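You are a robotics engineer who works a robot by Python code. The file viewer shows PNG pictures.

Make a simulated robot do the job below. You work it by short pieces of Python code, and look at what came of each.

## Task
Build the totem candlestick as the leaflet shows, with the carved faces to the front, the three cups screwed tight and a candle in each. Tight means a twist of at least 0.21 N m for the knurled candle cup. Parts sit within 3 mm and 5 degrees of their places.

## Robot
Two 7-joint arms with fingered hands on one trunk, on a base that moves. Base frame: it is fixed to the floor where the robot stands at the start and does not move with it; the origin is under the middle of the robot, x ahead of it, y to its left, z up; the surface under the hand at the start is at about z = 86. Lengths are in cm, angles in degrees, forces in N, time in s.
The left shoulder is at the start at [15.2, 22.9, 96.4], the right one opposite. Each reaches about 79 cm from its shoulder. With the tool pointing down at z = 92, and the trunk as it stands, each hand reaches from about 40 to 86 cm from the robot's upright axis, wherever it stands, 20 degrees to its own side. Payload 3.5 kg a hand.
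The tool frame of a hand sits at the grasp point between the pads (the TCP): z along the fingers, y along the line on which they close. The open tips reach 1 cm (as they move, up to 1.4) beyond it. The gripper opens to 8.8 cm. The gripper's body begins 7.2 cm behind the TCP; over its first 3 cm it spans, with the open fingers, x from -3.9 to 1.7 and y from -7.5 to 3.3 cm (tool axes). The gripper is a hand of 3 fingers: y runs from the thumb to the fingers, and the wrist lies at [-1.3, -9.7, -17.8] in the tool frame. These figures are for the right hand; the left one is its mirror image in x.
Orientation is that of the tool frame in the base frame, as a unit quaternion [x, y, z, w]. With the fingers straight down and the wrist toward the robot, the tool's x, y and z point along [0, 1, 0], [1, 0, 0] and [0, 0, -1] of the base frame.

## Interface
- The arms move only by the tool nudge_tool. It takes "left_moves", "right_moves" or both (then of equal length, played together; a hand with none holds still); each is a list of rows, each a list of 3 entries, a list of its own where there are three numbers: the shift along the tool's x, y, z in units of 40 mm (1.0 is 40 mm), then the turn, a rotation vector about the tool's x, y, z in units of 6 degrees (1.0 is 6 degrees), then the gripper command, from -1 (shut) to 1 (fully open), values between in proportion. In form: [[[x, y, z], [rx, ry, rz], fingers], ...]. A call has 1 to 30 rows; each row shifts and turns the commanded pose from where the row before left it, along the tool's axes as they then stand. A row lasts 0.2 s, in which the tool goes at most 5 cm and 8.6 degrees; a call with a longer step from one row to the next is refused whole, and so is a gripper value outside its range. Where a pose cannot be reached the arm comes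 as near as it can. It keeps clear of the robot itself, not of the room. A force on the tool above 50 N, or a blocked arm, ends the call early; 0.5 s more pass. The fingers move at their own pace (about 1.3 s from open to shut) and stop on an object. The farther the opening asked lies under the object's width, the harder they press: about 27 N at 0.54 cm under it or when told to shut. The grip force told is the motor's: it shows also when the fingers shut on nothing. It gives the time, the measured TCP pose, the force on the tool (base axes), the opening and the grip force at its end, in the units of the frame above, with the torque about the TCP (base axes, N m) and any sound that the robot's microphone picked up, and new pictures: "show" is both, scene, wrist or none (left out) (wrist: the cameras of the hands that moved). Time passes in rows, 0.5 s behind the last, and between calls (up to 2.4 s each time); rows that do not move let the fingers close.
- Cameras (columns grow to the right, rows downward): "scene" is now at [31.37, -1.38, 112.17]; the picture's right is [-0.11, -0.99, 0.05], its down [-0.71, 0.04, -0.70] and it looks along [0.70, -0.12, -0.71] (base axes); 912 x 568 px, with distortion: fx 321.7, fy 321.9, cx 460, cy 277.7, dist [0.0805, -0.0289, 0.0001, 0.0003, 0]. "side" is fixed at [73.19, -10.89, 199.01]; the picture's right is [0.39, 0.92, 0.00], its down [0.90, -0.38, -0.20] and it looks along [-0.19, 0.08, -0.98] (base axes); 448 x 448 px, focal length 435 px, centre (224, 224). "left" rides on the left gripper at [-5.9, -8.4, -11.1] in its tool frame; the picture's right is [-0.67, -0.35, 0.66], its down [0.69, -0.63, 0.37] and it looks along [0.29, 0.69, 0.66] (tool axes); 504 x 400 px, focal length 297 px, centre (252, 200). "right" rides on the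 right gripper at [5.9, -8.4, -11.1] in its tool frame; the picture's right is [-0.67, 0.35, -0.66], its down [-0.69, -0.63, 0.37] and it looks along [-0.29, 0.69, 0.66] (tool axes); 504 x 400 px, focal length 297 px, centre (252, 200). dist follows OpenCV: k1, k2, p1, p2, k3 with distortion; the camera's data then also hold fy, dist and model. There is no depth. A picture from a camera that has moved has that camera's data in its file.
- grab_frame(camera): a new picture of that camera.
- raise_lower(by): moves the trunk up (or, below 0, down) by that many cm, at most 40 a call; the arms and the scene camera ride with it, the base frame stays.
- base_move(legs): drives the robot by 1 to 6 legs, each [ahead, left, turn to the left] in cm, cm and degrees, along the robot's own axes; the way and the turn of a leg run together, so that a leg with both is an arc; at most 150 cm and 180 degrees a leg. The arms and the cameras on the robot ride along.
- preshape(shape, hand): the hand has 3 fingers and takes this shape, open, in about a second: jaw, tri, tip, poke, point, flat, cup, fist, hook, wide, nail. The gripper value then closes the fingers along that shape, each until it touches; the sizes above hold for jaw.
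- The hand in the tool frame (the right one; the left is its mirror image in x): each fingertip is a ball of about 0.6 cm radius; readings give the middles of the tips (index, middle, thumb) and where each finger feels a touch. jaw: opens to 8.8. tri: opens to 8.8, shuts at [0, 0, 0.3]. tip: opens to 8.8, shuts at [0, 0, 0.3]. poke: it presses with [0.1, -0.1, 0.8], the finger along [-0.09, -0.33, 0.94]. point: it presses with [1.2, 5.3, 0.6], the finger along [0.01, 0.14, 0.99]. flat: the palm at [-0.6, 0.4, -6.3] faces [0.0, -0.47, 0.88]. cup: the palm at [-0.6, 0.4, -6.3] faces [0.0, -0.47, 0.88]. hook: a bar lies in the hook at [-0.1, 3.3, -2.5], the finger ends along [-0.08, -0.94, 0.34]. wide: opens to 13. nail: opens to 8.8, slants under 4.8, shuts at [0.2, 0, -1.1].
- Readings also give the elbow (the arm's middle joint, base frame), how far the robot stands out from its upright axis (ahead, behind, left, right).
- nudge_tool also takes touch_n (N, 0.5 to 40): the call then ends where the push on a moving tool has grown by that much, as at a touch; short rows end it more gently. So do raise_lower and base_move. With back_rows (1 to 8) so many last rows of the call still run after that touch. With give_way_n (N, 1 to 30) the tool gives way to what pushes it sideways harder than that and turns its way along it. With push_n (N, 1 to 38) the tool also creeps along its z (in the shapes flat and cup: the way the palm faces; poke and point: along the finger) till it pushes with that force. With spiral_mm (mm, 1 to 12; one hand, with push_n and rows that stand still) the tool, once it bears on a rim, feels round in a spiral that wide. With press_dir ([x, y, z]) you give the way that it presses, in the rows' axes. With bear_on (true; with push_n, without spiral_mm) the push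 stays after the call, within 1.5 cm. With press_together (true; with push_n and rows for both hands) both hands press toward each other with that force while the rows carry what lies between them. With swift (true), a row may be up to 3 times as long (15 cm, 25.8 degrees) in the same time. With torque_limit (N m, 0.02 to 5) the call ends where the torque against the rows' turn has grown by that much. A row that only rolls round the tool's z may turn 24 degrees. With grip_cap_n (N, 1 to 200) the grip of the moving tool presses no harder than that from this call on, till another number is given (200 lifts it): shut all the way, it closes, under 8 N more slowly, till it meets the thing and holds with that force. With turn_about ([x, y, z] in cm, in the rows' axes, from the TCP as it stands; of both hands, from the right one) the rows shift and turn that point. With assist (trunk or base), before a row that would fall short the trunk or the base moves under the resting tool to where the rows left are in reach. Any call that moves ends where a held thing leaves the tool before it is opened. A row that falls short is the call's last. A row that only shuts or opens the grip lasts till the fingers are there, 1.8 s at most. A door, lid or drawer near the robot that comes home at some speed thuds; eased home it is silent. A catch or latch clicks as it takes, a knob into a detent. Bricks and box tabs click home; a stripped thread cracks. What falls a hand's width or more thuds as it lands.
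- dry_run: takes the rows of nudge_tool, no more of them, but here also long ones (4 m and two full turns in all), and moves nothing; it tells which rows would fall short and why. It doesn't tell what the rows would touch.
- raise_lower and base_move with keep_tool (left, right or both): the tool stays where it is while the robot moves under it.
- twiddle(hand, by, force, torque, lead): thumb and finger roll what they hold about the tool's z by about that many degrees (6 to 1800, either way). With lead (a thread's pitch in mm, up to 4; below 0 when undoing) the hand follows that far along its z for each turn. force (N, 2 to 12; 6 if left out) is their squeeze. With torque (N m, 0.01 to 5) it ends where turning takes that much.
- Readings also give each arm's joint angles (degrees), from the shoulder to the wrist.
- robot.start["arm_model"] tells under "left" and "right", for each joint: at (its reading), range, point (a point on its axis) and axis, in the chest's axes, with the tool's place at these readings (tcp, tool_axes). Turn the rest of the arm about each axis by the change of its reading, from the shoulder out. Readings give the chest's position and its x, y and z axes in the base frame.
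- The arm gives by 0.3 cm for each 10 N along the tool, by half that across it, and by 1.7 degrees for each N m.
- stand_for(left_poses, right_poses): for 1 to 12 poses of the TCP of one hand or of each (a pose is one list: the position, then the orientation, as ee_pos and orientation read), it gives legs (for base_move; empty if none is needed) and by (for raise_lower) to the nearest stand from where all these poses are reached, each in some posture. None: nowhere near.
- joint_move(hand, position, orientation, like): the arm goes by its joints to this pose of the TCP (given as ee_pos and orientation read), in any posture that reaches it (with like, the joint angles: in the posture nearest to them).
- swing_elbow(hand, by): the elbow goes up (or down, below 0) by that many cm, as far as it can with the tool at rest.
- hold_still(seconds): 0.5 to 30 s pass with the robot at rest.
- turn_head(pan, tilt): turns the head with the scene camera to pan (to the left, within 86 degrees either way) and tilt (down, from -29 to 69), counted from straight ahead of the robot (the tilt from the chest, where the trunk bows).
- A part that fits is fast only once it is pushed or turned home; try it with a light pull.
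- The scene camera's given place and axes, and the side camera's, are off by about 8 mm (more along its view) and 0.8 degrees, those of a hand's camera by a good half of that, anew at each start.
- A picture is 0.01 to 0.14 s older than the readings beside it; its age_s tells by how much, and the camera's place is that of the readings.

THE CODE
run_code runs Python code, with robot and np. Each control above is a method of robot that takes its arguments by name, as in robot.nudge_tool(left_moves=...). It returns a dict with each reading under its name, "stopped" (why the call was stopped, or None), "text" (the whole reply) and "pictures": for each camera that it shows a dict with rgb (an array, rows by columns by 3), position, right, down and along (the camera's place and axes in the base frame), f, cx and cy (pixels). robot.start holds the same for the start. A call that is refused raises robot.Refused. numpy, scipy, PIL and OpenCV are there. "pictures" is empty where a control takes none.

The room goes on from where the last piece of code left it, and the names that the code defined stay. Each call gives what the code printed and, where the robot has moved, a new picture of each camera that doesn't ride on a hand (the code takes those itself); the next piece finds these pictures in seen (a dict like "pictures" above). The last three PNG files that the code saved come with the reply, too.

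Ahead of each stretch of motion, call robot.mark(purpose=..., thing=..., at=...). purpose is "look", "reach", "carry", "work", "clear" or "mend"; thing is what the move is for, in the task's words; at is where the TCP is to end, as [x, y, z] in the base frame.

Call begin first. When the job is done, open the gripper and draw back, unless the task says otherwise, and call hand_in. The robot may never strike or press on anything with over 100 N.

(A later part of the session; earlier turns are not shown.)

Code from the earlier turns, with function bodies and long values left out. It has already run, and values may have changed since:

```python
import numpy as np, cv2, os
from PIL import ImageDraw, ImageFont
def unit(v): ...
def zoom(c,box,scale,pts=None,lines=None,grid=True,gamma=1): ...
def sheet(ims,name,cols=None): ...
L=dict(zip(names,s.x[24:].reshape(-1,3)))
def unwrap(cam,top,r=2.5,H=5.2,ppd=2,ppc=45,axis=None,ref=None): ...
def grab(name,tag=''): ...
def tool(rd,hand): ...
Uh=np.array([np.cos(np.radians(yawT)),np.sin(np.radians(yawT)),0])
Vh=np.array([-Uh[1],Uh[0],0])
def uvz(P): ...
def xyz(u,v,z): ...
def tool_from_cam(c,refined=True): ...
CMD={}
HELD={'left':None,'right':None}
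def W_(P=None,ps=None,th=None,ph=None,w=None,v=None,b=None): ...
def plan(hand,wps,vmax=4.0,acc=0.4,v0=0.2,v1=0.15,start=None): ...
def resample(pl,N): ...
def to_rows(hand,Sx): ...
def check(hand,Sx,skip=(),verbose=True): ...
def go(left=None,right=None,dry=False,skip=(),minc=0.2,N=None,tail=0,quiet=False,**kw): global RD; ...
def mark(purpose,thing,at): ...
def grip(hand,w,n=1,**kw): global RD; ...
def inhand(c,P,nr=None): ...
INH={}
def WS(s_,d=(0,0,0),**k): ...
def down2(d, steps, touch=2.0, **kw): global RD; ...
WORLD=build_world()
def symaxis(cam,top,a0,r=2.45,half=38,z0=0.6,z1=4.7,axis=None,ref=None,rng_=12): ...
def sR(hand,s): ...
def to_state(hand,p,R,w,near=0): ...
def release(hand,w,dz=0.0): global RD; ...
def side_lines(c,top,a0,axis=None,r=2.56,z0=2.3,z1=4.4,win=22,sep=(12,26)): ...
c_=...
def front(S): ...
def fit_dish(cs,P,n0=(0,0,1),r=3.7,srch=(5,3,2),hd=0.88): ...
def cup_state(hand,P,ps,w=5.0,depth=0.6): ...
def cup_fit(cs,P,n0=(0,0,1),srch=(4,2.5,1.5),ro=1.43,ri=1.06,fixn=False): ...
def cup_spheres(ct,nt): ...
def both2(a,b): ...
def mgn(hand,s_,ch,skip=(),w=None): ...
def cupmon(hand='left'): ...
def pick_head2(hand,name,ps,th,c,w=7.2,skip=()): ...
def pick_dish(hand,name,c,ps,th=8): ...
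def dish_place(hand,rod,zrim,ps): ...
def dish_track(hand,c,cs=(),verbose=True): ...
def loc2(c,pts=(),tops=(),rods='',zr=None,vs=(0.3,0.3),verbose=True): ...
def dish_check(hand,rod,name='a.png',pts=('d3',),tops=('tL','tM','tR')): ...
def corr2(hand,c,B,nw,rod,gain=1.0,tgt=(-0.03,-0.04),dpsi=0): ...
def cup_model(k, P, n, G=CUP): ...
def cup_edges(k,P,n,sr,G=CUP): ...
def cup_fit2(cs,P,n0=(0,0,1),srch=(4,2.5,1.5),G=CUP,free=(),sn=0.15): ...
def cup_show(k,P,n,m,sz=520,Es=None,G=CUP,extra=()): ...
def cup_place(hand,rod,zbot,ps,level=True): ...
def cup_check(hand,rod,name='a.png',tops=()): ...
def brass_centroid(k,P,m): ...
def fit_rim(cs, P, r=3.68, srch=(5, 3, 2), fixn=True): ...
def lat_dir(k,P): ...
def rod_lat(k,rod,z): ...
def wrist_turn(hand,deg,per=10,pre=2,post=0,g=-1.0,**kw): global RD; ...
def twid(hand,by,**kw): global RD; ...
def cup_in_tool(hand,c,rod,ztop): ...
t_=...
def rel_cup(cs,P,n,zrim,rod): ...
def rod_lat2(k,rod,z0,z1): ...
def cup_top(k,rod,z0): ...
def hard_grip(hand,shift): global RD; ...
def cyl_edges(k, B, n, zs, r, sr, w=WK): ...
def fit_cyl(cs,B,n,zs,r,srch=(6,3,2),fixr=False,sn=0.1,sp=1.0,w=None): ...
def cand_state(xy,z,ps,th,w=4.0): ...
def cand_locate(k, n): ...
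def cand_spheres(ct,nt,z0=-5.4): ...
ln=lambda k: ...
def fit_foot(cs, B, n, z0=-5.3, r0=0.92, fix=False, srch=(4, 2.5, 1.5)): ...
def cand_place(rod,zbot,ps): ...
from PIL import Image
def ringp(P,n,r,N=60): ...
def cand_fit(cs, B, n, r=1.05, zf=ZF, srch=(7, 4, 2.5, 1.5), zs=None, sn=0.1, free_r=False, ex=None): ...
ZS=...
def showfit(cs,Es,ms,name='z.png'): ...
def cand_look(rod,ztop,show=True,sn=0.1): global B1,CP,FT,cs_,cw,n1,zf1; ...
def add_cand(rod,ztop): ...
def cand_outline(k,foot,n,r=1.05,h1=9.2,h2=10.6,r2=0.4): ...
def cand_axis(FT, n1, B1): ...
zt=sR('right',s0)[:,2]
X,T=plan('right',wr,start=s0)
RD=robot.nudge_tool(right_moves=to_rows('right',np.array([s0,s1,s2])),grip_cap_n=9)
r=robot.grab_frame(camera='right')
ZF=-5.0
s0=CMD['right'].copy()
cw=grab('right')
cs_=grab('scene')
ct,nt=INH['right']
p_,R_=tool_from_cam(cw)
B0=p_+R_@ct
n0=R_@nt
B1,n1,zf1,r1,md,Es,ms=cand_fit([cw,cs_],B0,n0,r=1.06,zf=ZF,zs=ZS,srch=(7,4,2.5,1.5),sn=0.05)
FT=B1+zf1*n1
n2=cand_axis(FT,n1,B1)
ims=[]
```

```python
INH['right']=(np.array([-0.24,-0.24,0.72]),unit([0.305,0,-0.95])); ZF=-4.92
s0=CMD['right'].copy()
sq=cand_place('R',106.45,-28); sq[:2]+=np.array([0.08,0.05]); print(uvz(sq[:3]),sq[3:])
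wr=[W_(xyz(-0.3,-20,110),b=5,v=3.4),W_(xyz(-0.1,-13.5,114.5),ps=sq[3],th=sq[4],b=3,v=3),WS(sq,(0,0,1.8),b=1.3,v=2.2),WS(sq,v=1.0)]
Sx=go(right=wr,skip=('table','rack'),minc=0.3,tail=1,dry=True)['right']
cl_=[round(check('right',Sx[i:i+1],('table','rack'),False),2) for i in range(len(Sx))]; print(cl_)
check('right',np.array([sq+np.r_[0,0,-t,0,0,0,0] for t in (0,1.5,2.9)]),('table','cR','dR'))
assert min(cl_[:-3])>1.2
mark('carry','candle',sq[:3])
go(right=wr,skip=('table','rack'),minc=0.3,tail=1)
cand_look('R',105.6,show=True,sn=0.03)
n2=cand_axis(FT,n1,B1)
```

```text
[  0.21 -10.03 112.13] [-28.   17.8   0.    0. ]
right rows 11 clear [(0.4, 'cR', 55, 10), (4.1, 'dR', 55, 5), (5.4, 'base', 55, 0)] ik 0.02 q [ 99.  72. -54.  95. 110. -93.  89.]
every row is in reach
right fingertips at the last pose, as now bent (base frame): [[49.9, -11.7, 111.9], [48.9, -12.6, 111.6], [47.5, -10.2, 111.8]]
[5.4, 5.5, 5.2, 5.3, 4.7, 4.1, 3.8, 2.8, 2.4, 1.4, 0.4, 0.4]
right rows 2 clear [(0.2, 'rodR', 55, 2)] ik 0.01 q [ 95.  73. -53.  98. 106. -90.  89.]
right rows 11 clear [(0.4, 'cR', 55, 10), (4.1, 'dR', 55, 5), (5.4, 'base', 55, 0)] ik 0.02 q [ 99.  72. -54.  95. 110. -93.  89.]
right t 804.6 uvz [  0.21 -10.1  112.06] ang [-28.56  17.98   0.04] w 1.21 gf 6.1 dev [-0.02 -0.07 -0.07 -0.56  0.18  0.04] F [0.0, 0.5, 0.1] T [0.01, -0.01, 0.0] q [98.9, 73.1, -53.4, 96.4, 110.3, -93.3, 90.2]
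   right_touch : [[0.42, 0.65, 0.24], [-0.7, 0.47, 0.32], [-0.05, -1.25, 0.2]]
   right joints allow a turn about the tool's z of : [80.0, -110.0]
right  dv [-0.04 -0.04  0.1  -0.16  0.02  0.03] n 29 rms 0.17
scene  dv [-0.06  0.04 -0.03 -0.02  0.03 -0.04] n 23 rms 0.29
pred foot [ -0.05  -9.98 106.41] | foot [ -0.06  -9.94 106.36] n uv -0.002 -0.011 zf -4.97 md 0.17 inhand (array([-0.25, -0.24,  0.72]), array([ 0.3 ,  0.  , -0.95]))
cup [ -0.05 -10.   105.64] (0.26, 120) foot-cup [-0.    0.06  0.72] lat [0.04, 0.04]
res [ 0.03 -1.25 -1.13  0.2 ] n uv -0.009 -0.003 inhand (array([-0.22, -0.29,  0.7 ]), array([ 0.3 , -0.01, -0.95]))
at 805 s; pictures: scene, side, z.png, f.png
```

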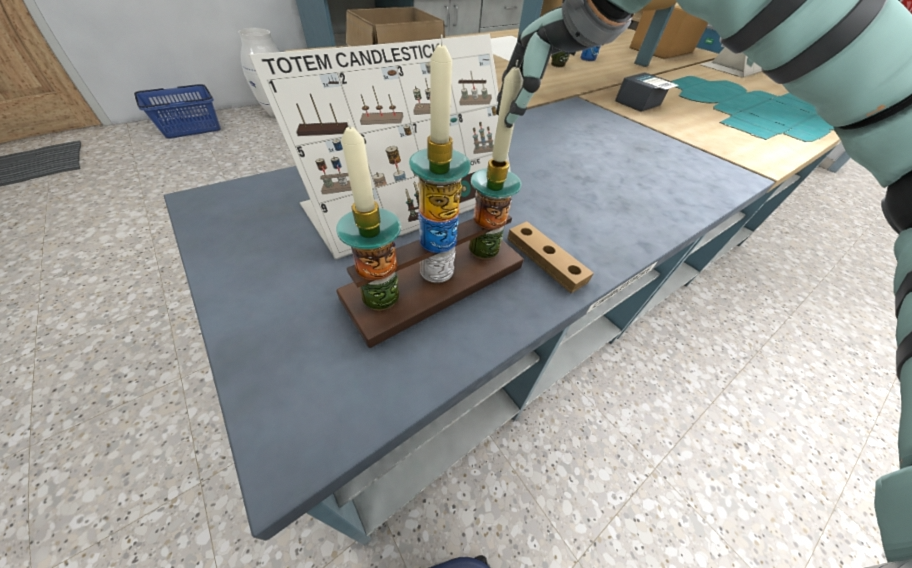

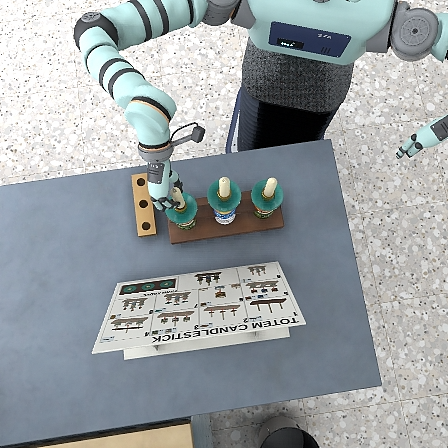

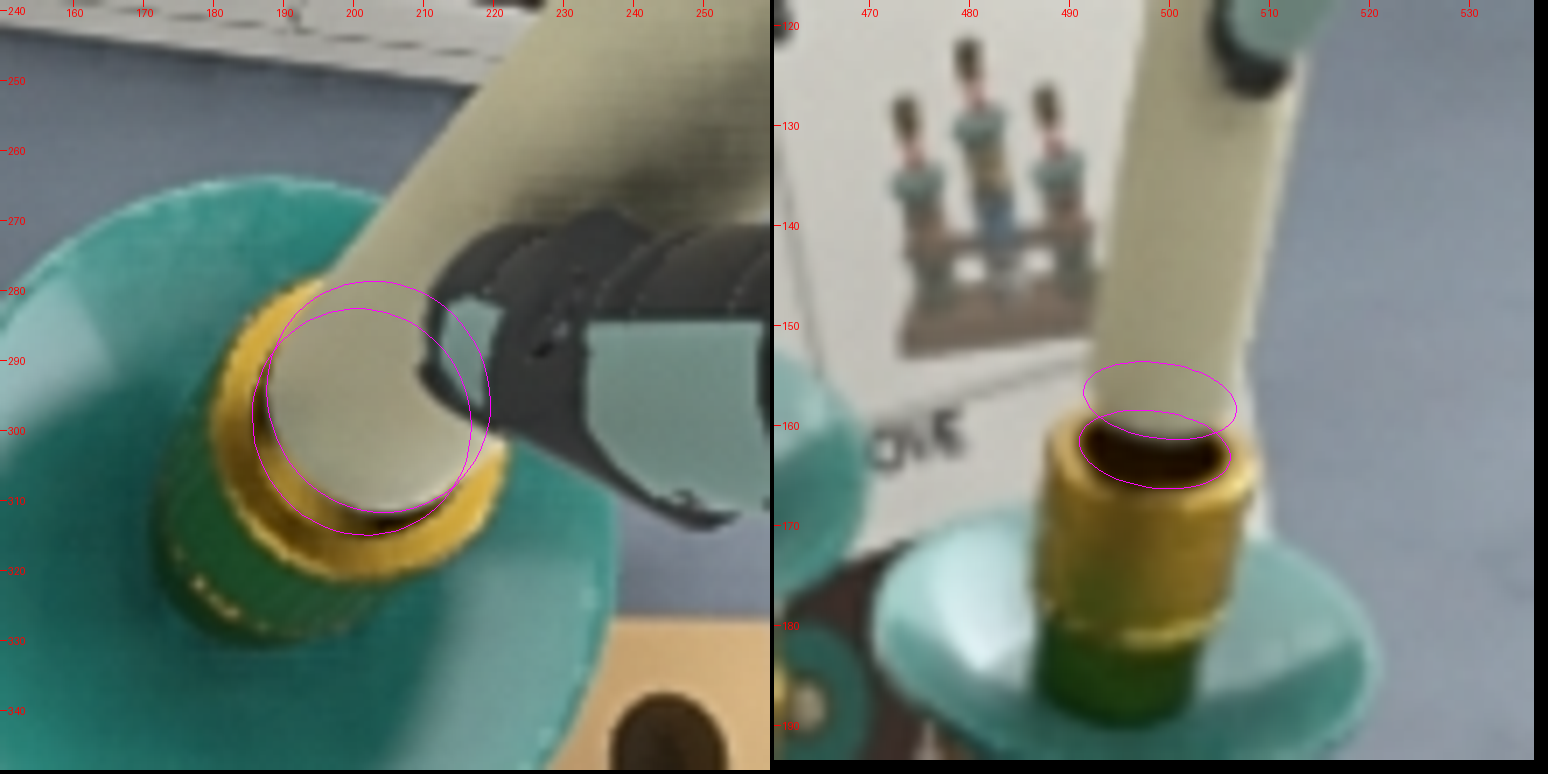

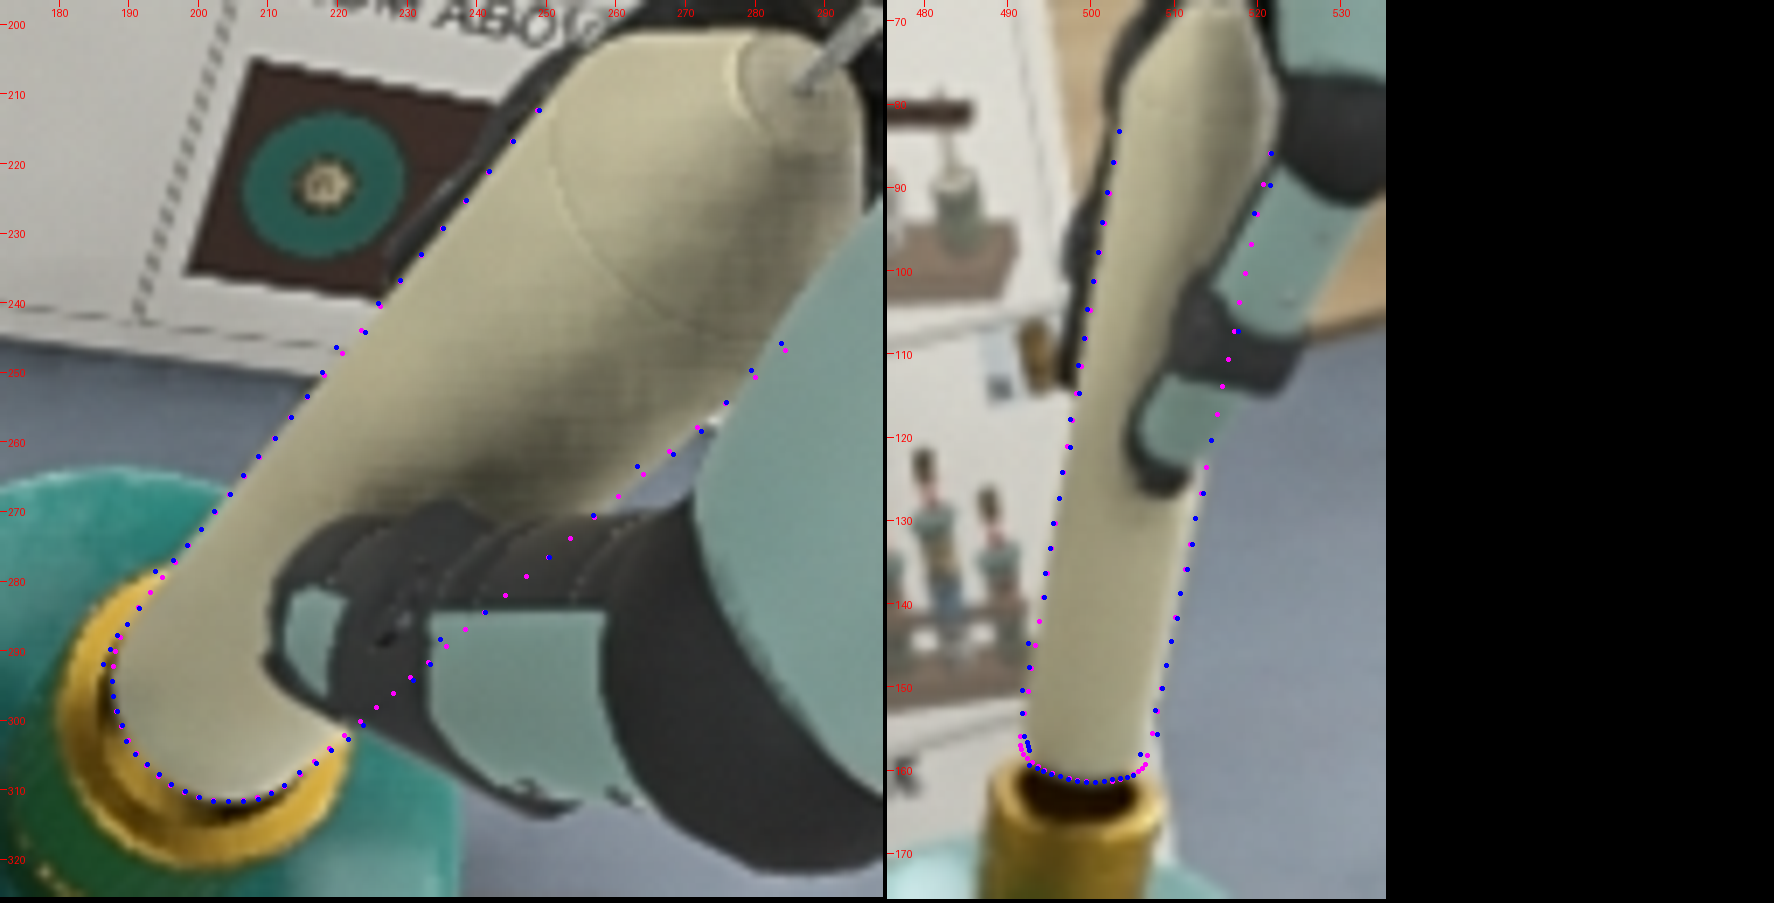

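```python
mark('carry','candle',CMD['right'][:3]+[0,0,-2.55])
z0=RD['right_ee_pos'][2]; dxy=-0.03*Vh
down2({'right':(dxy[0],dxy[1],-3.05)},[0.3,0.3,0.25,0.4,0.4,0.4,0.4,0.25,0.2,0.15],touch=3.0)
print('went',z0-RD['right_ee_pos'][2])
cw=grab('right'); cs_=grab('scene')
FR=np.r_[(L['rodR']-0.05*Uh)[:2],105.63-1.8]; loc2(cs_)
sheet([zoom(cw,(150,180,310,340),5),zoom(cs_,(460,70,550,200),6.1,lines=cand_outline(cs_,FR,[0,0,1.],h2=10.35))],'y.png')
```

```text
t 807.4 stop: stopped in row 10 (right hand): the force on the tool changed by as much as was asked; the commanded pose now lies on the row's line, as far along as the tool got
right z 109.36 dev [ 0.04 -0.11  0.   -0.56  0.18  0.04] F [1.0, -0.4, 1.3] T [-0.01, 0.01, 0.04] w 1.13 gf 8.7
   right_touch : [[0.42, 0.58, 0.38], [-0.72, 0.48, 0.33], [-0.14, -1.42, 0.29]]
went 2.700000000000003
scene  dv [-0.04  0.04 -0.04 -0.02  0.03 -0.04] n 22 rms 0.29
at 807 s; pictures: scene, side, y.png
```

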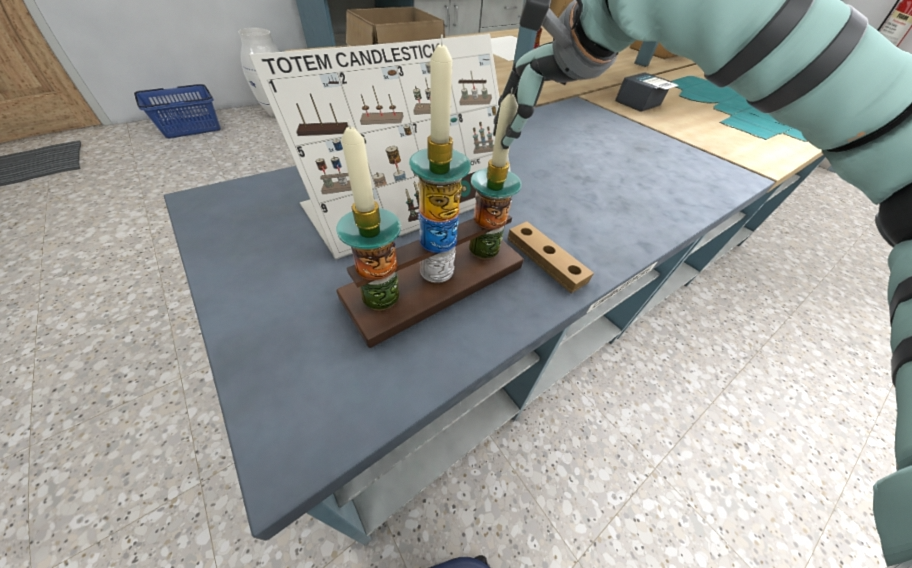

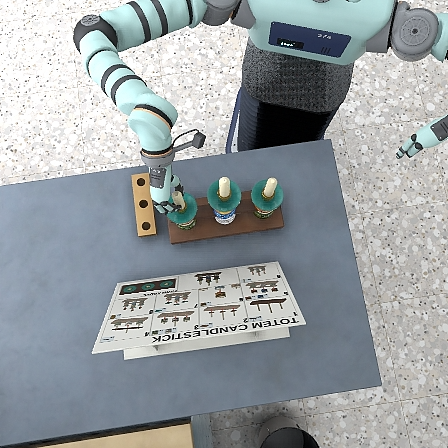

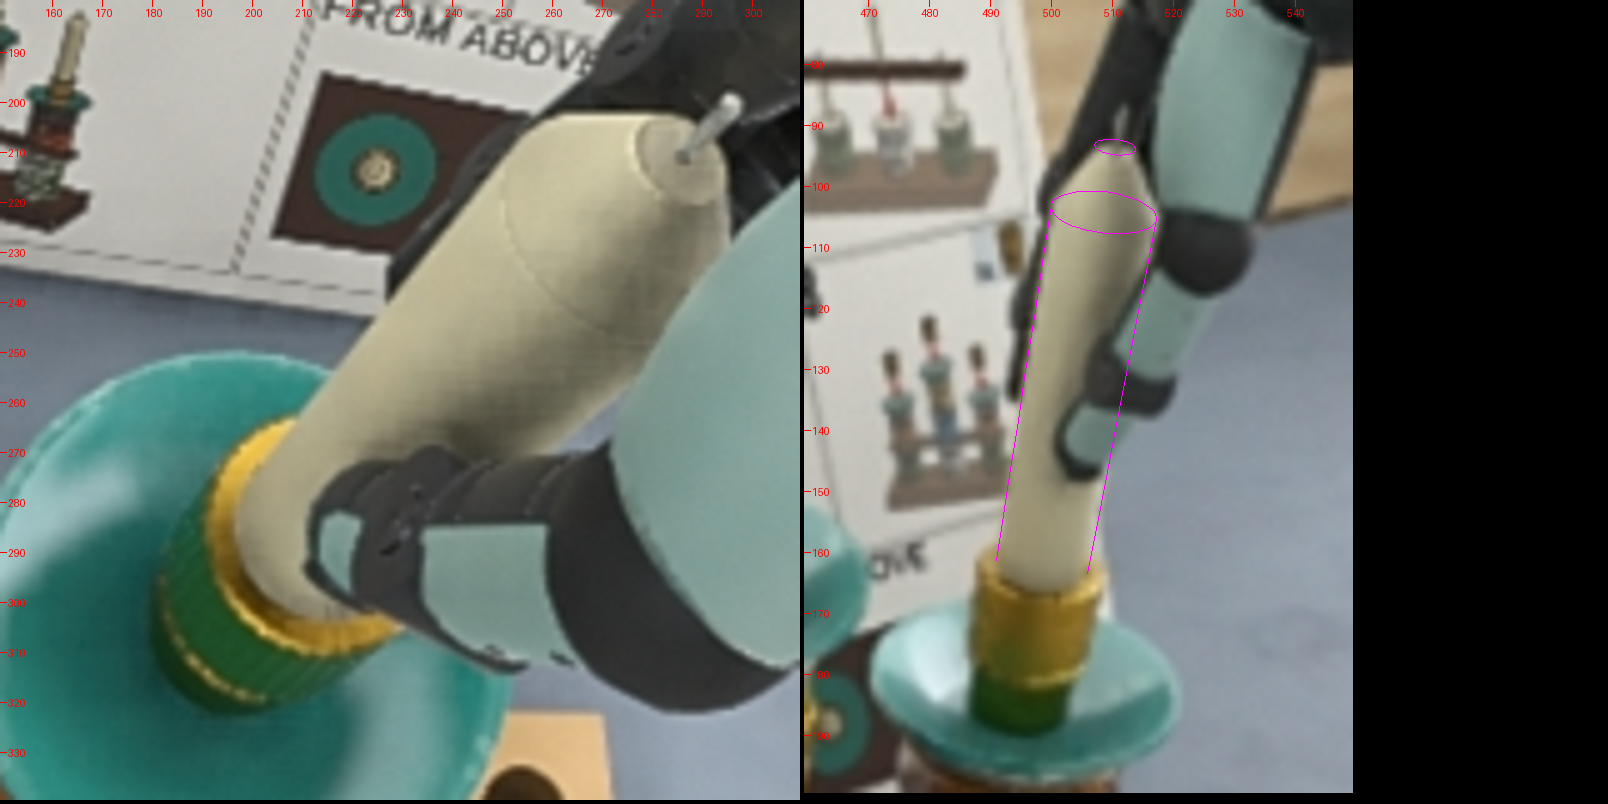

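```python
add_cand('R',105.62)
s0=CMD['right'].copy(); s0[6]=4.2; zt=sR('right',s0)[:,2]
Pend=xyz(-19,-17,114)
wr=[W_(s0[:3]-zt*4,b=2,v=2.5),W_(s0[:3]-zt*8.5,b=3),W_(xyz(-8,-15,117.5),w=5.5,b=5),W_(Pend,w=8.0,v=3)]
Hs=HELD['right']; HELD['right']=None
X,T=plan('right',wr,start=s0); Sx=resample((X,T),int(np.ceil(T[-1]))); c_=check('right',Sx,('table',))
print([round(check('right',Sx[i:i+1],('table',),False),2) for i in range(len(Sx))])
t_=robot.dry_run(right_moves=to_rows('right',Sx))['text']; print(t_)
assert c_>0.6 and t_.startswith('every row')
mark('clear','candle',Pend)
release('right',4.2)
go(right=wr,skip=('table',),minc=0.4,tail=1)
cw=grab('right'); cs_=grab('scene'); csd=grab('side'); cl_=grab('left')
Image.fromarray(cw.rgb).resize((1008,800),Image.LANCZOS).save('w.png')
Image.fromarray(cl_.rgb).resize((1008,800),Image.LANCZOS).save('l.png')
zoom(cs_,(320,25,610,355),3.4).save('x.png')
```

```text
Traceback (most recent call last):
  File "code314", line 2, in <module>
    s0=CMD['right'].copy(); s0[6]=4.2; zt=sR('right',s0)[:,2]
                                          ~~^^^^^^^^^^^^
  File "code84", line 3, in sR
    def sR(hand,s): return FR[hand]@_sR0(hand,s)
                           ~~^^^^^^
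IndexError: only integers, slices (`:`), ellipsis (`...`), numpy.newaxis (`None`) and integer or boolean arrays are valid indices
at 807 s; pictures: none, as the robot has not moved
```

```python
FR={'left':np.eye(3),'right':np.eye(3)}
for h_ in('left','right'):
    m=to_state(h_,*tool(RD,h_),0,CMD[h_][3]); print(h_,(m-CMD[h_])[:6])
assert np.abs((m-CMD['right'])[:6]).max()<1
s0=CMD['right'].copy(); s0[6]=4.2; zt=sR('right',s0)[:,2]
Pend=xyz(-19,-17,114)
wr=[W_(s0[:3]-zt*4,b=2,v=2.5),W_(s0[:3]-zt*8.5,b=3),W_(xyz(-8,-15,117.5),w=5.5,b=5),W_(Pend,w=8.0,v=3)]
Hs=HELD['right']; HELD['right']=None
X,T=plan('right',wr,start=s0); Sx=resample((X,T),int(np.ceil(T[-1]))); c_=check('right',Sx,('table',))
print([round(check('right',Sx[i:i+1],('table',),False),2) for i in range(len(Sx))])
t_=robot.dry_run(right_moves=to_rows('right',Sx))['text']; print(t_)
assert c_>0.6 and t_.startswith('every row')
mark('clear','candle',Pend)
release('right',4.2)
go(right=wr,skip=('table',),minc=0.4,tail=1)
cw=grab('right'); cs_=grab('scene'); csd=grab('side'); clf=grab('left')
Image.fromarray(cw.rgb).resize((1008,800),Image.LANCZOS).save('w.png')
Image.fromarray(clf.rgb).resize((1008,800),Image.LANCZOS).save('l.png')
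zoom(cs_,(320,25,610,355),3.4).save('x.png')
```

```text
left [ 0.29  0.04 -0.21 -0.38 -0.22 -0.13]
right [ 0.04 -0.11  0.   -0.56  0.18  0.04]
right rows 9 clear [(0.8, 'kR', 0, 0), (3.1, 'wickR', 10, 3)] ik 0.01 q [ 88. 115. -47. 117. 133. -80.  69.]
[0.8, 0.8, 1.1, 3.1, 5.1, 7.3, 9.5, 11.7, 14.1, 15.4]
every row is in reach
right fingertips at the last pose, as now bent (base frame): [[29.5, -13.5, 113.8], [28.6, -14.4, 113.2], [27.1, -12.1, 113.6]]
right released t 809.0 None w 4.05 F [-0.4, 0.7, -0.1] []
right rows 10 clear [(0.8, 'kR', 0, 0), (3.1, 'wickR', 10, 3)] ik 0.01 q [ 88. 115. -47. 117. 133. -80.  69.]
right t 811.3 uvz [-19.06 -16.75 113.97] ang [-28.56  17.98   0.04] w 7.72 gf 0.1 dev [ 0.01  0.25 -0.03 -0.56  0.18  0.04] F [0.5, -0.2, -0.5] T [-0.03, 0.03, -0.01] q [88.6, 116.5, -47.2, 118.1, 133.0, -80.3, 70.0]
   right joints allow a turn about the tool's z of : [60.0, -50.0]
at 811 s; pictures: scene, side, w.png, l.png, x.png
```

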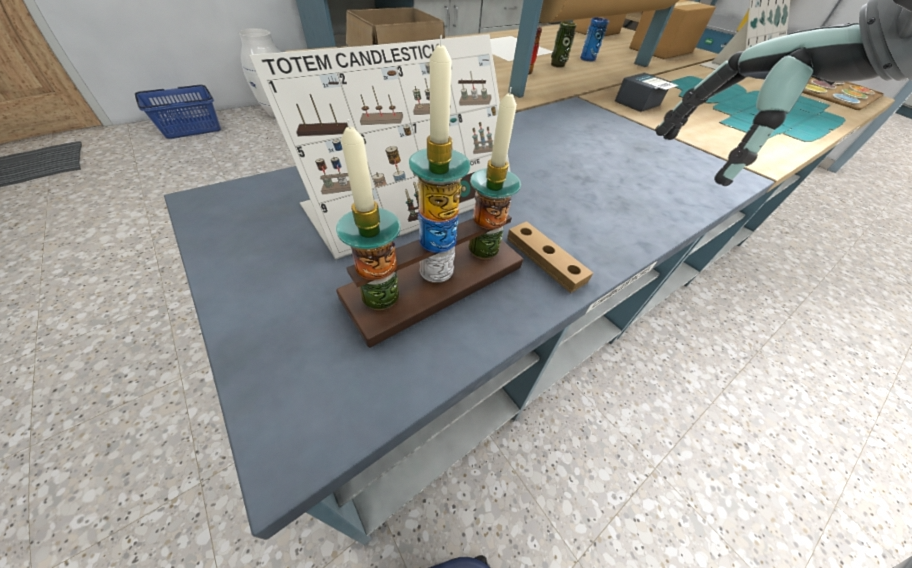

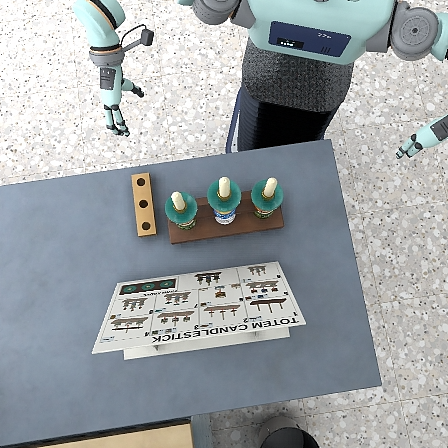

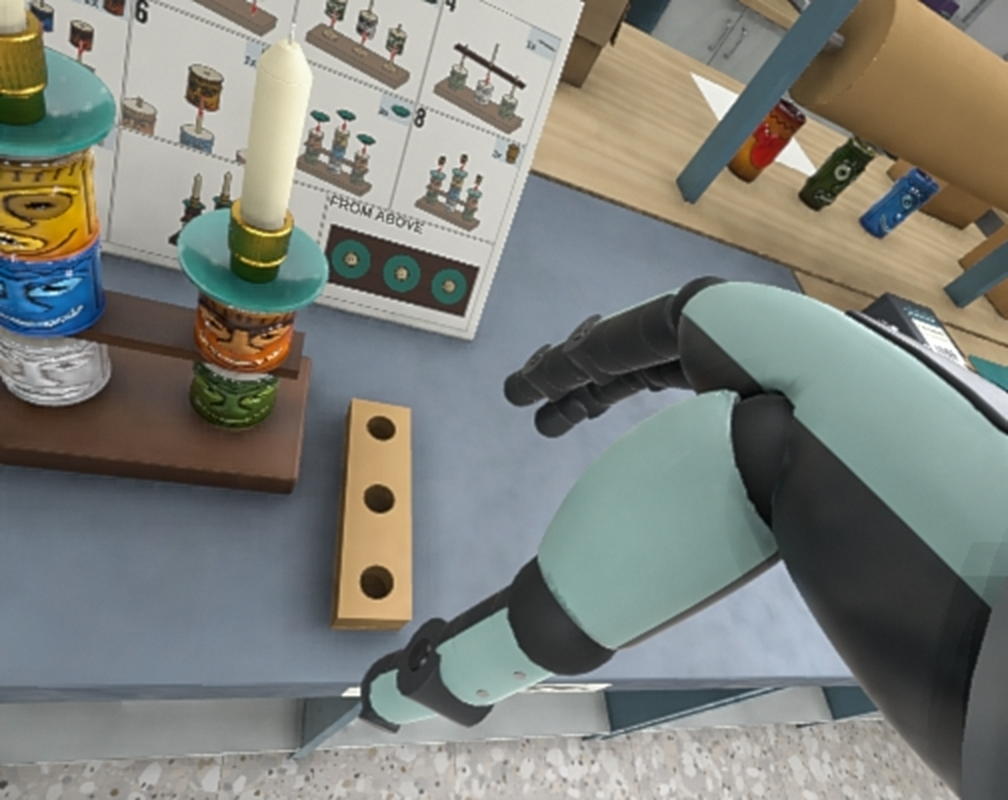

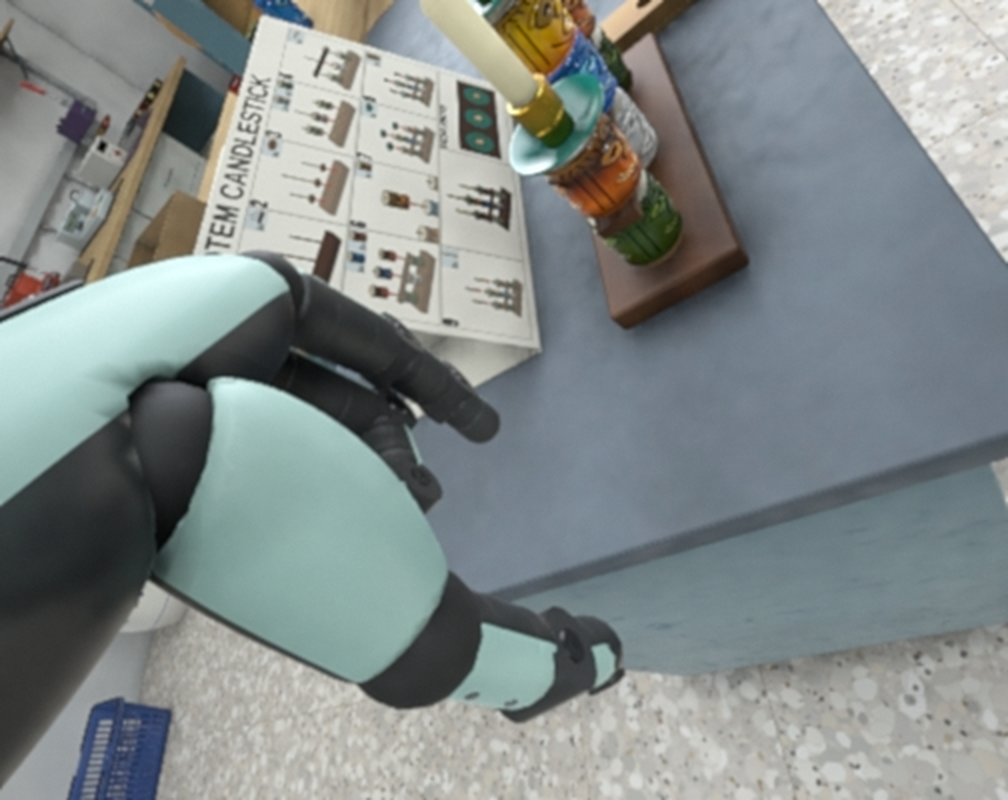

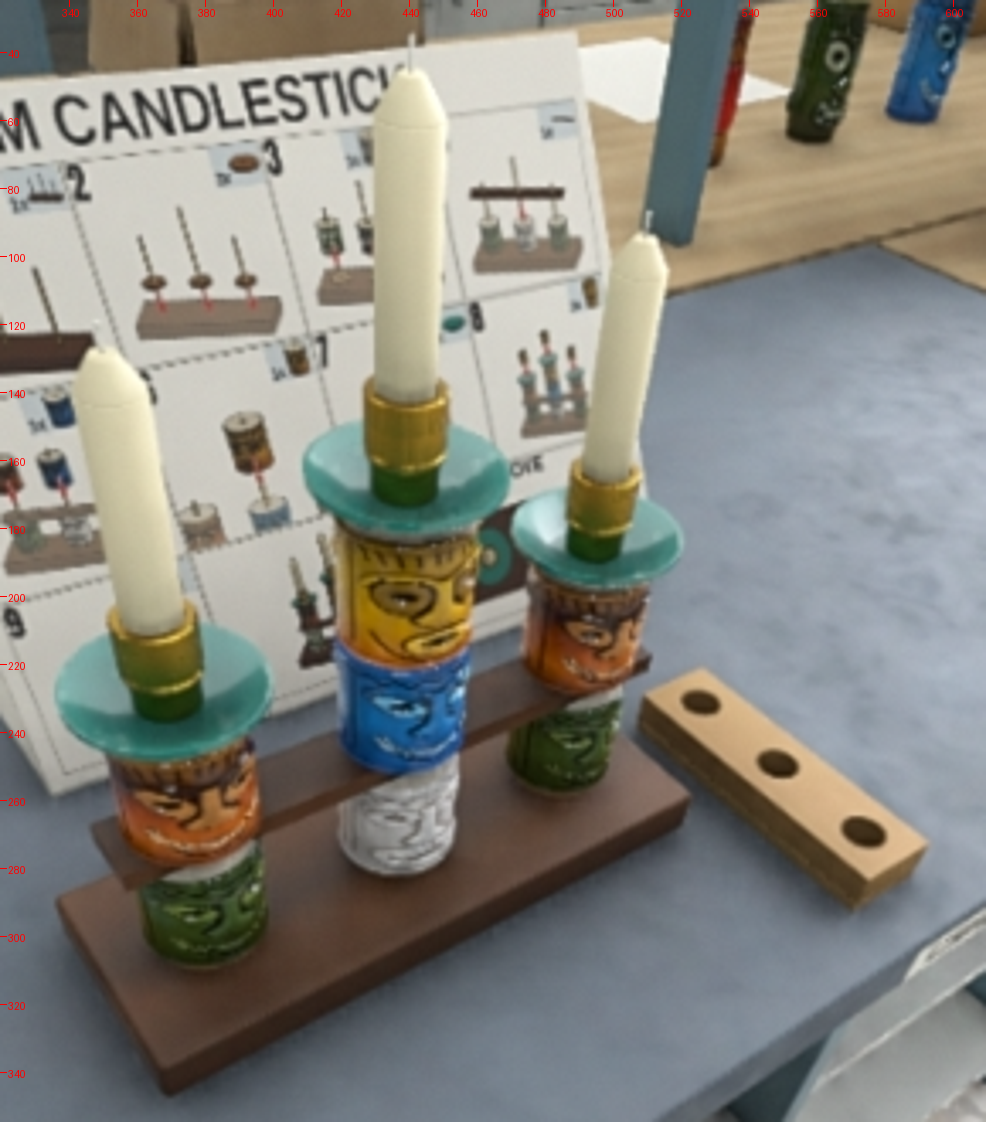

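```python
for k in(cw,cs_,clf):
    try: loc2(k)
    except Exception as e: print(k.name,'loc failed',e)
ims=[]
for rod,zt_,cams in(('L',105.62,[cs_,clf]),('M',111.08,[cs_]),('R',105.63,[cs_,cw])):
    foot=np.r_[(L['rod'+rod]-0.05*Uh)[:2],zt_-1.85]
    for k in cams+[csd]:
        if k is not csd:
            b,n_,r_,md,nn_,Es=fit_cyl([k],foot+[0,0,1.85],[0,0,1.],np.linspace(0.8,7,20),1.05,srch=(4,3,2),fixr=True,sn=0.1,sp=0.1,w=None)
            print(rod,k.name,'uvz',uvz(b),'lean across view %.1f deg'%np.degrees(n_@lat_dir(k,b)),md,nn_)
        ls=cand_outline(k,foot,[0,0,1.],h2=10.35); a=np.concatenate(ls); lo=a.min(0)-8; hi=a.max(0)+8; ims.append(zoom(k,(*lo,*hi),440/max(hi-lo),lines=ls,grid=False))
sheet(ims,'y.png',4)
print({k:WORLD[k] for k in('hL','hM','hR','hL2','hM2','hR2','hM3')})
for nm in('hL','hM','hR','hL2','hM2','hR2','hM3'):
    w_=WORLD[nm]; top=np.r_[L['rod'+nm[1]][:2],w_[4]]
    o_=[]
    for k in(cs_,cw):
        try: o_.append((k.name,symaxis(k,top,0,r=2.6 if nm[-1] in 'LMR' else 2.7)))
        except Exception as e: o_.append((k.name,'-'))
    print(nm,o_)
```

```text
right  dv [-0.11  0.    0.15  0.06 -0.01  0.03] n 25 rms 0.34
scene  dv [-0.08  0.08 -0.02 -0.02  0.01 -0.05] n 24 rms 0.36
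left  dv [ 0.07 -0.02  0.08 -0.01 -0.04 -0.05] n 37 rms 0.26
L scene uvz [ -0.04  10.   105.62] lean across view -0.1 deg 0.12 37
L left uvz [ -0.07  10.   105.62] lean across view -0.0 deg 0.06 36
M scene uvz [ -0.03   0.03 111.08] lean across view -0.1 deg 0.1 37
R scene uvz [ -0.04  -9.96 105.63] lean across view 0.3 deg 0.08 37
R right uvz [ -0.06 -10.   105.63] lean across view 0.0 deg 0.12 40
{'hL': ('cyl', array([53.52,  8.12]), 2.75, 88.72, 95.0), 'hM': ('cyl', array([51.09, -1.57]), 2.8, 88.72, 95.0), 'hR': ('cyl', array([ 48.65, -11.26]), 2.75, 88.72, 95.0), 'hL2': ('cyl', array([53.52,  8.12]), 2.75, 95.9, 101.6), 'hM2': ('cyl', array([51.09, -1.57]), 2.75, 95.9, 101.6), 'hR2': ('cyl', array([ 48.65, -11.26]), 2.75, 95.9, 101.6), 'hM3': ('cyl', array([51.09, -1.57]), 2.75, 101.5, 107.15)}
hL [('scene', (np.float64(3.2), np.float64(0.62), 'view -19')), ('right', (np.float64(nan), np.int64(-1), 'view 39'))]
hM [('scene', (np.float64(-0.9), np.float64(0.57), 'view -34')), ('right', (np.float64(8.9), np.float64(0.23), 'view 23'))]
hR [('scene', (np.float64(4.5), np.float64(0.43), 'view -45')), ('right', (np.float64(1.4), np.float64(0.83), 'view 2'))]
hL2 [('scene', (np.float64(-0.6), np.float64(0.66), 'view -19')), ('right', (np.float64(nan), np.int64(-1), 'view 39'))]
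hM2 [('scene', (np.float64(1.6), np.float64(0.59), 'view -34')), ('right', (np.float64(-7.5), np.float64(0.84), 'view 23'))]
hR2 [('scene', (np.float64(3.4), np.float64(0.51), 'view -45')), ('right', (np.float64(-0.1), np.float64(0.75), 'view 2'))]
hM3 [('scene', (np.float64(1.0), np.float64(0.57), 'view -34')), ('right', (np.float64(10.2), np.float64(0.67), 'view 23'))]
at 811 s; pictures: y.png
```

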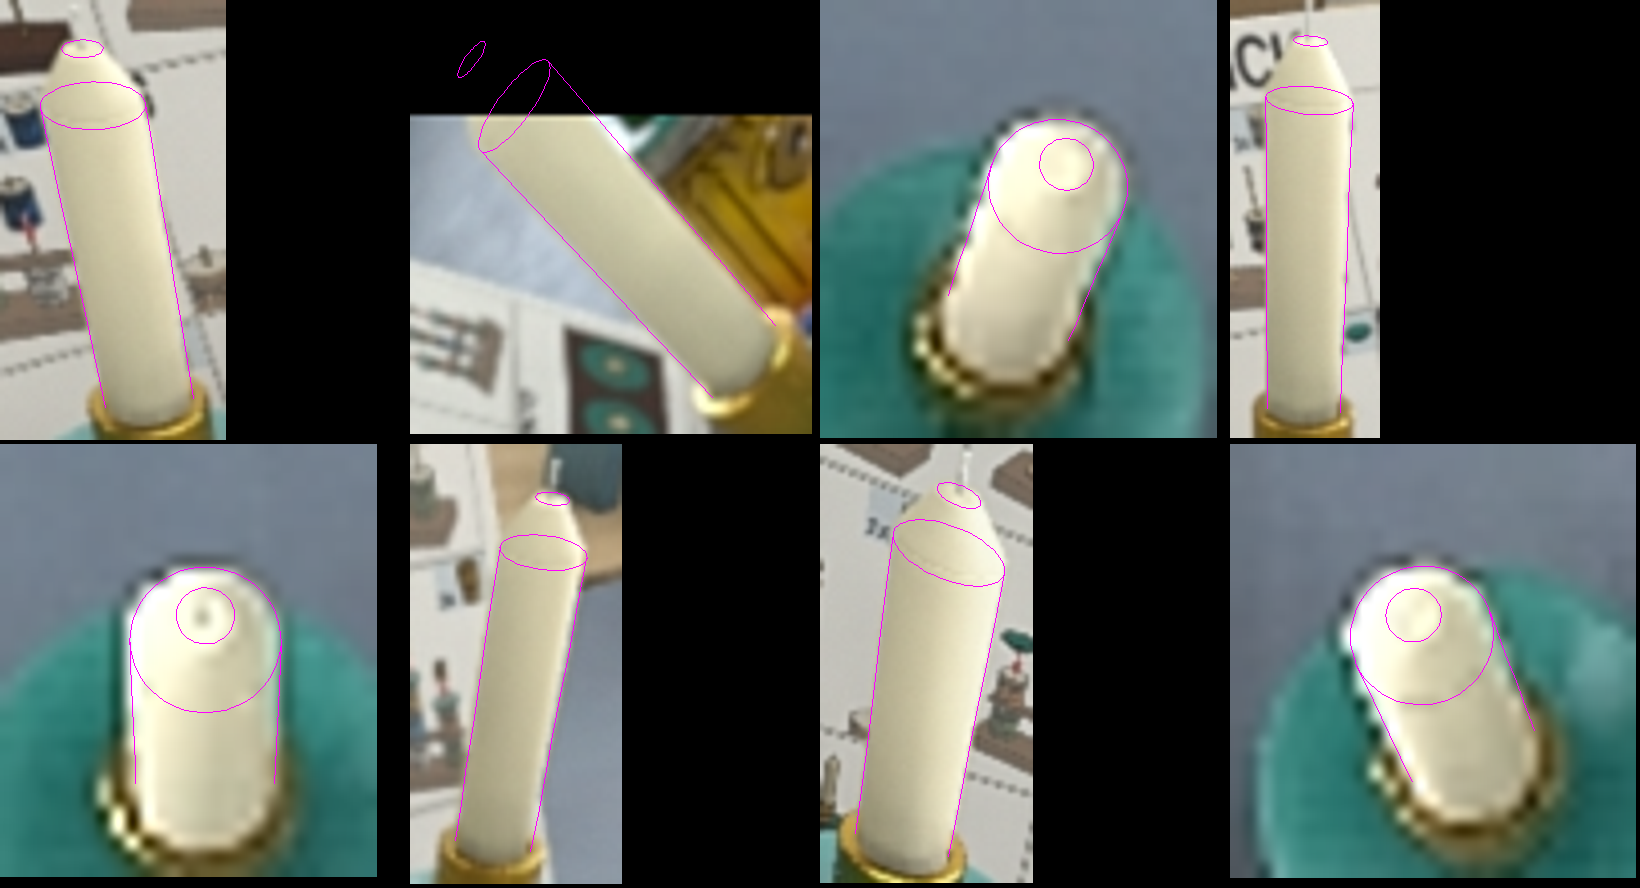

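```python
ims=[]
for nm in('hL','hL2','hM','hM2','hM3','hR','hR2'):
    w_=WORLD[nm]; top=np.r_[(L['rod'+nm[1]]-0.04*Uh)[:2],w_[4]]
    k=cw if nm[1]=='R' else cs_
    print(nm,[ (r_,symaxis(k,top,0,r=r_,z0=z0_,z1=z1_)[:2]) for r_,z0_,z1_ in((2.5,1.5,4.9),(2.6,1.5,4.9),(2.7,1.5,4.9))])
    if nm[1]=='L':
        print('   side lines (left cam)',side_lines(clf,top,-90),'| scene',side_lines(cs_,top,-90))
    elif nm[1]=='M': print('   side lines scene',side_lines(cs_,top,-90),'| right cam',side_lines(cw,top,90))
    I,ok=unwrap(k,top,r=2.6,H=5.4,ppd=2,ppc=20,ref=-Uh); I=np.clip(I*ok[...,None],0,255).astype(np.uint8)
    im=Image.fromarray(I[:,360-140:360+140]).resize((560,I.shape[0]*3),Image.BICUBIC); d=ImageDraw.Draw(im); d.line([(280,0),(280,im.height)],fill=(255,0,255)); d.text((4,4),nm,fill=(255,255,255)); ims.append(im)
sheet(ims,'x.png',3)
```

```text
hL [(2.5, (np.float64(3.8), np.float64(0.64))), (2.6, (np.float64(2.9), np.float64(0.64))), (2.7, (np.float64(1.9), np.float64(0.65)))]
   side lines (left cam) mid -90.5 sep 19 depth -0.27 view -73 | scene mid -94.0 sep 20 depth -0.32 view -19
hL2 [(2.5, (np.float64(0.7), np.float64(0.63))), (2.6, (np.float64(-0.1), np.float64(0.68))), (2.7, (np.float64(-0.9), np.float64(0.76)))]
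   side lines (left cam) mid -92.5 sep 18 depth -0.26 view -73 | scene mid -93.5 sep 21 depth -0.33 view -19
hM [(2.5, (np.float64(0.0), np.float64(0.62))), (2.6, (np.float64(-1.4), np.float64(0.66))), (2.7, (np.float64(-2.7), np.float64(0.65)))]
   side lines scene mid -111.0 sep 17 depth -0.26 view -34 | right cam mid 93.0 sep 26 depth -0.38 view 23
hM2 [(2.5, (np.float64(4.2), np.float64(0.52))), (2.6, (np.float64(2.5), np.float64(0.56))), (2.7, (np.float64(1.0), np.float64(0.61)))]
   side lines scene mid -106.0 sep 26 depth -0.25 view -34 | right cam mid 94.5 sep 25 depth -0.54 view 23
hM3 [(2.5, (np.float64(3.9), np.float64(0.5))), (2.6, (np.float64(2.2), np.float64(0.56))), (2.7, (np.float64(0.7), np.float64(0.63)))]
   side lines scene mid -108.0 sep 24 depth -0.27 view -34 | right cam mid 95.0 sep 24 depth -0.69 view 23
hR [(2.5, (np.float64(1.4), np.float64(0.85))), (2.6, (np.float64(1.4), np.float64(0.84))), (2.7, (np.float64(1.5), np.float64(0.83)))]
hR2 [(2.5, (np.float64(-0.4), np.float64(0.81))), (2.6, (np.float64(-0.3), np.float64(0.76))), (2.7, (np.float64(-0.2), np.float64(0.71)))]
at 811 s; pictures: x.png
```

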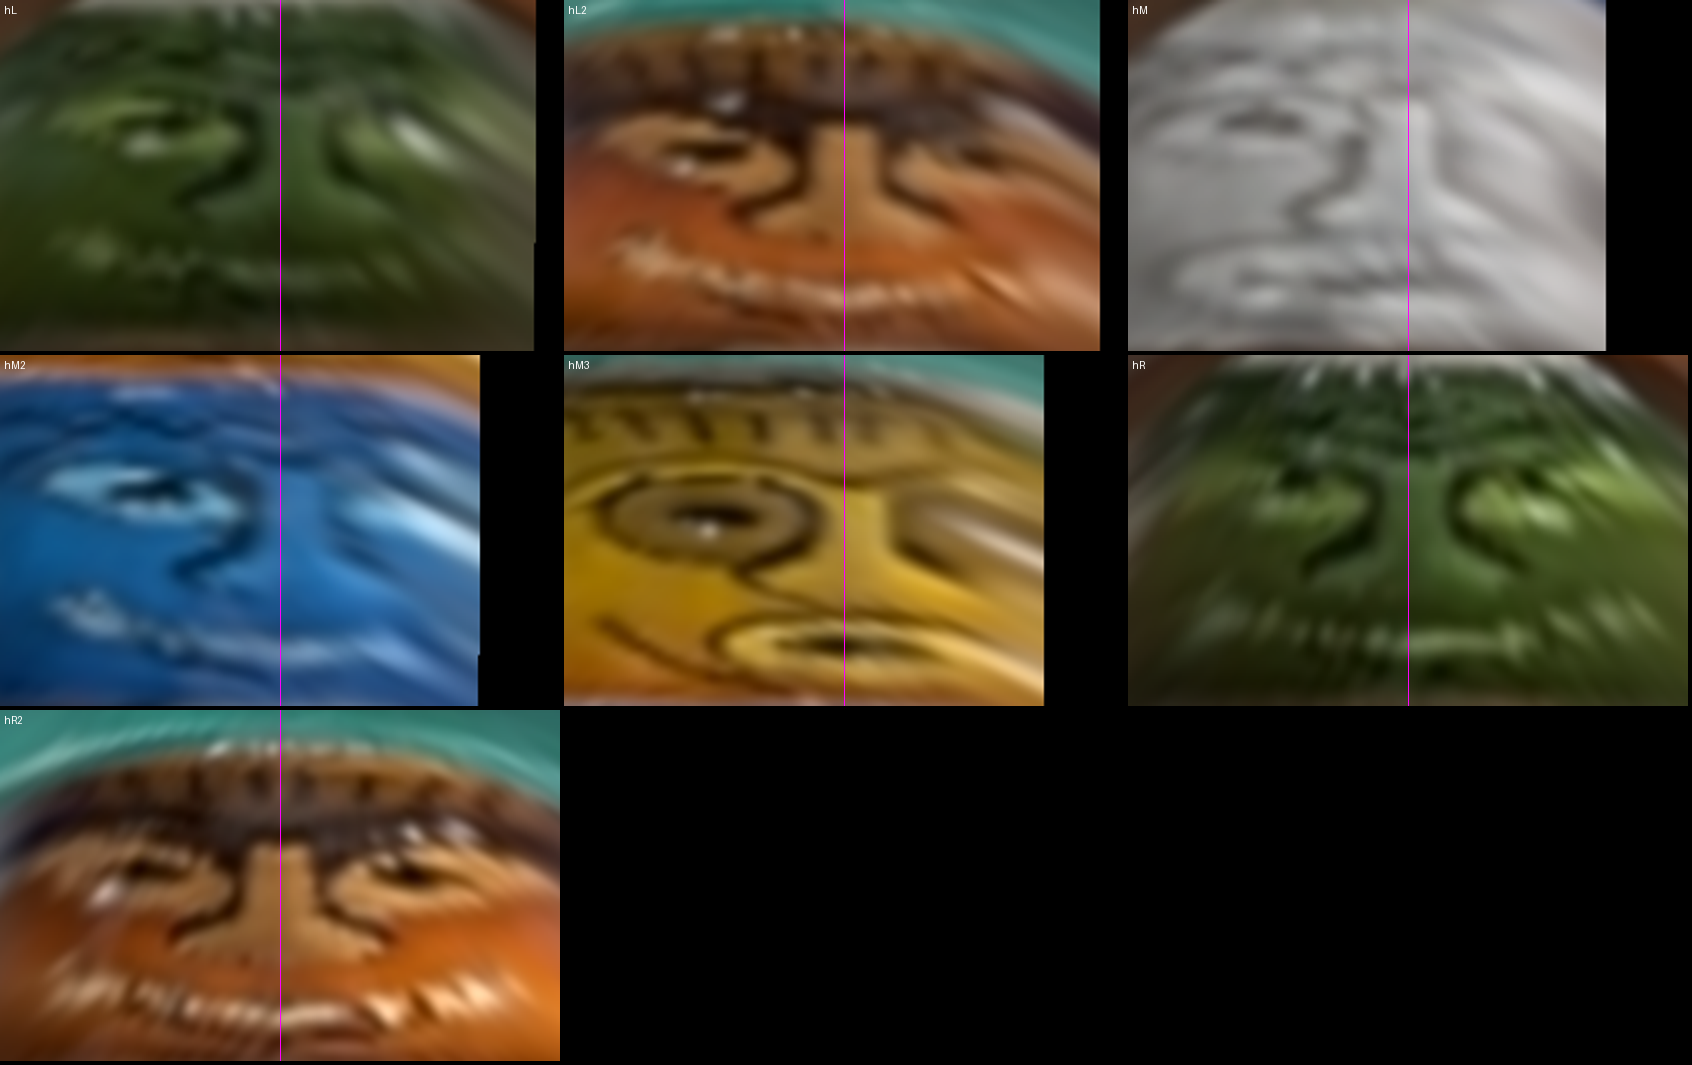

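Request:
hand_in()

```text
Handed in.
```

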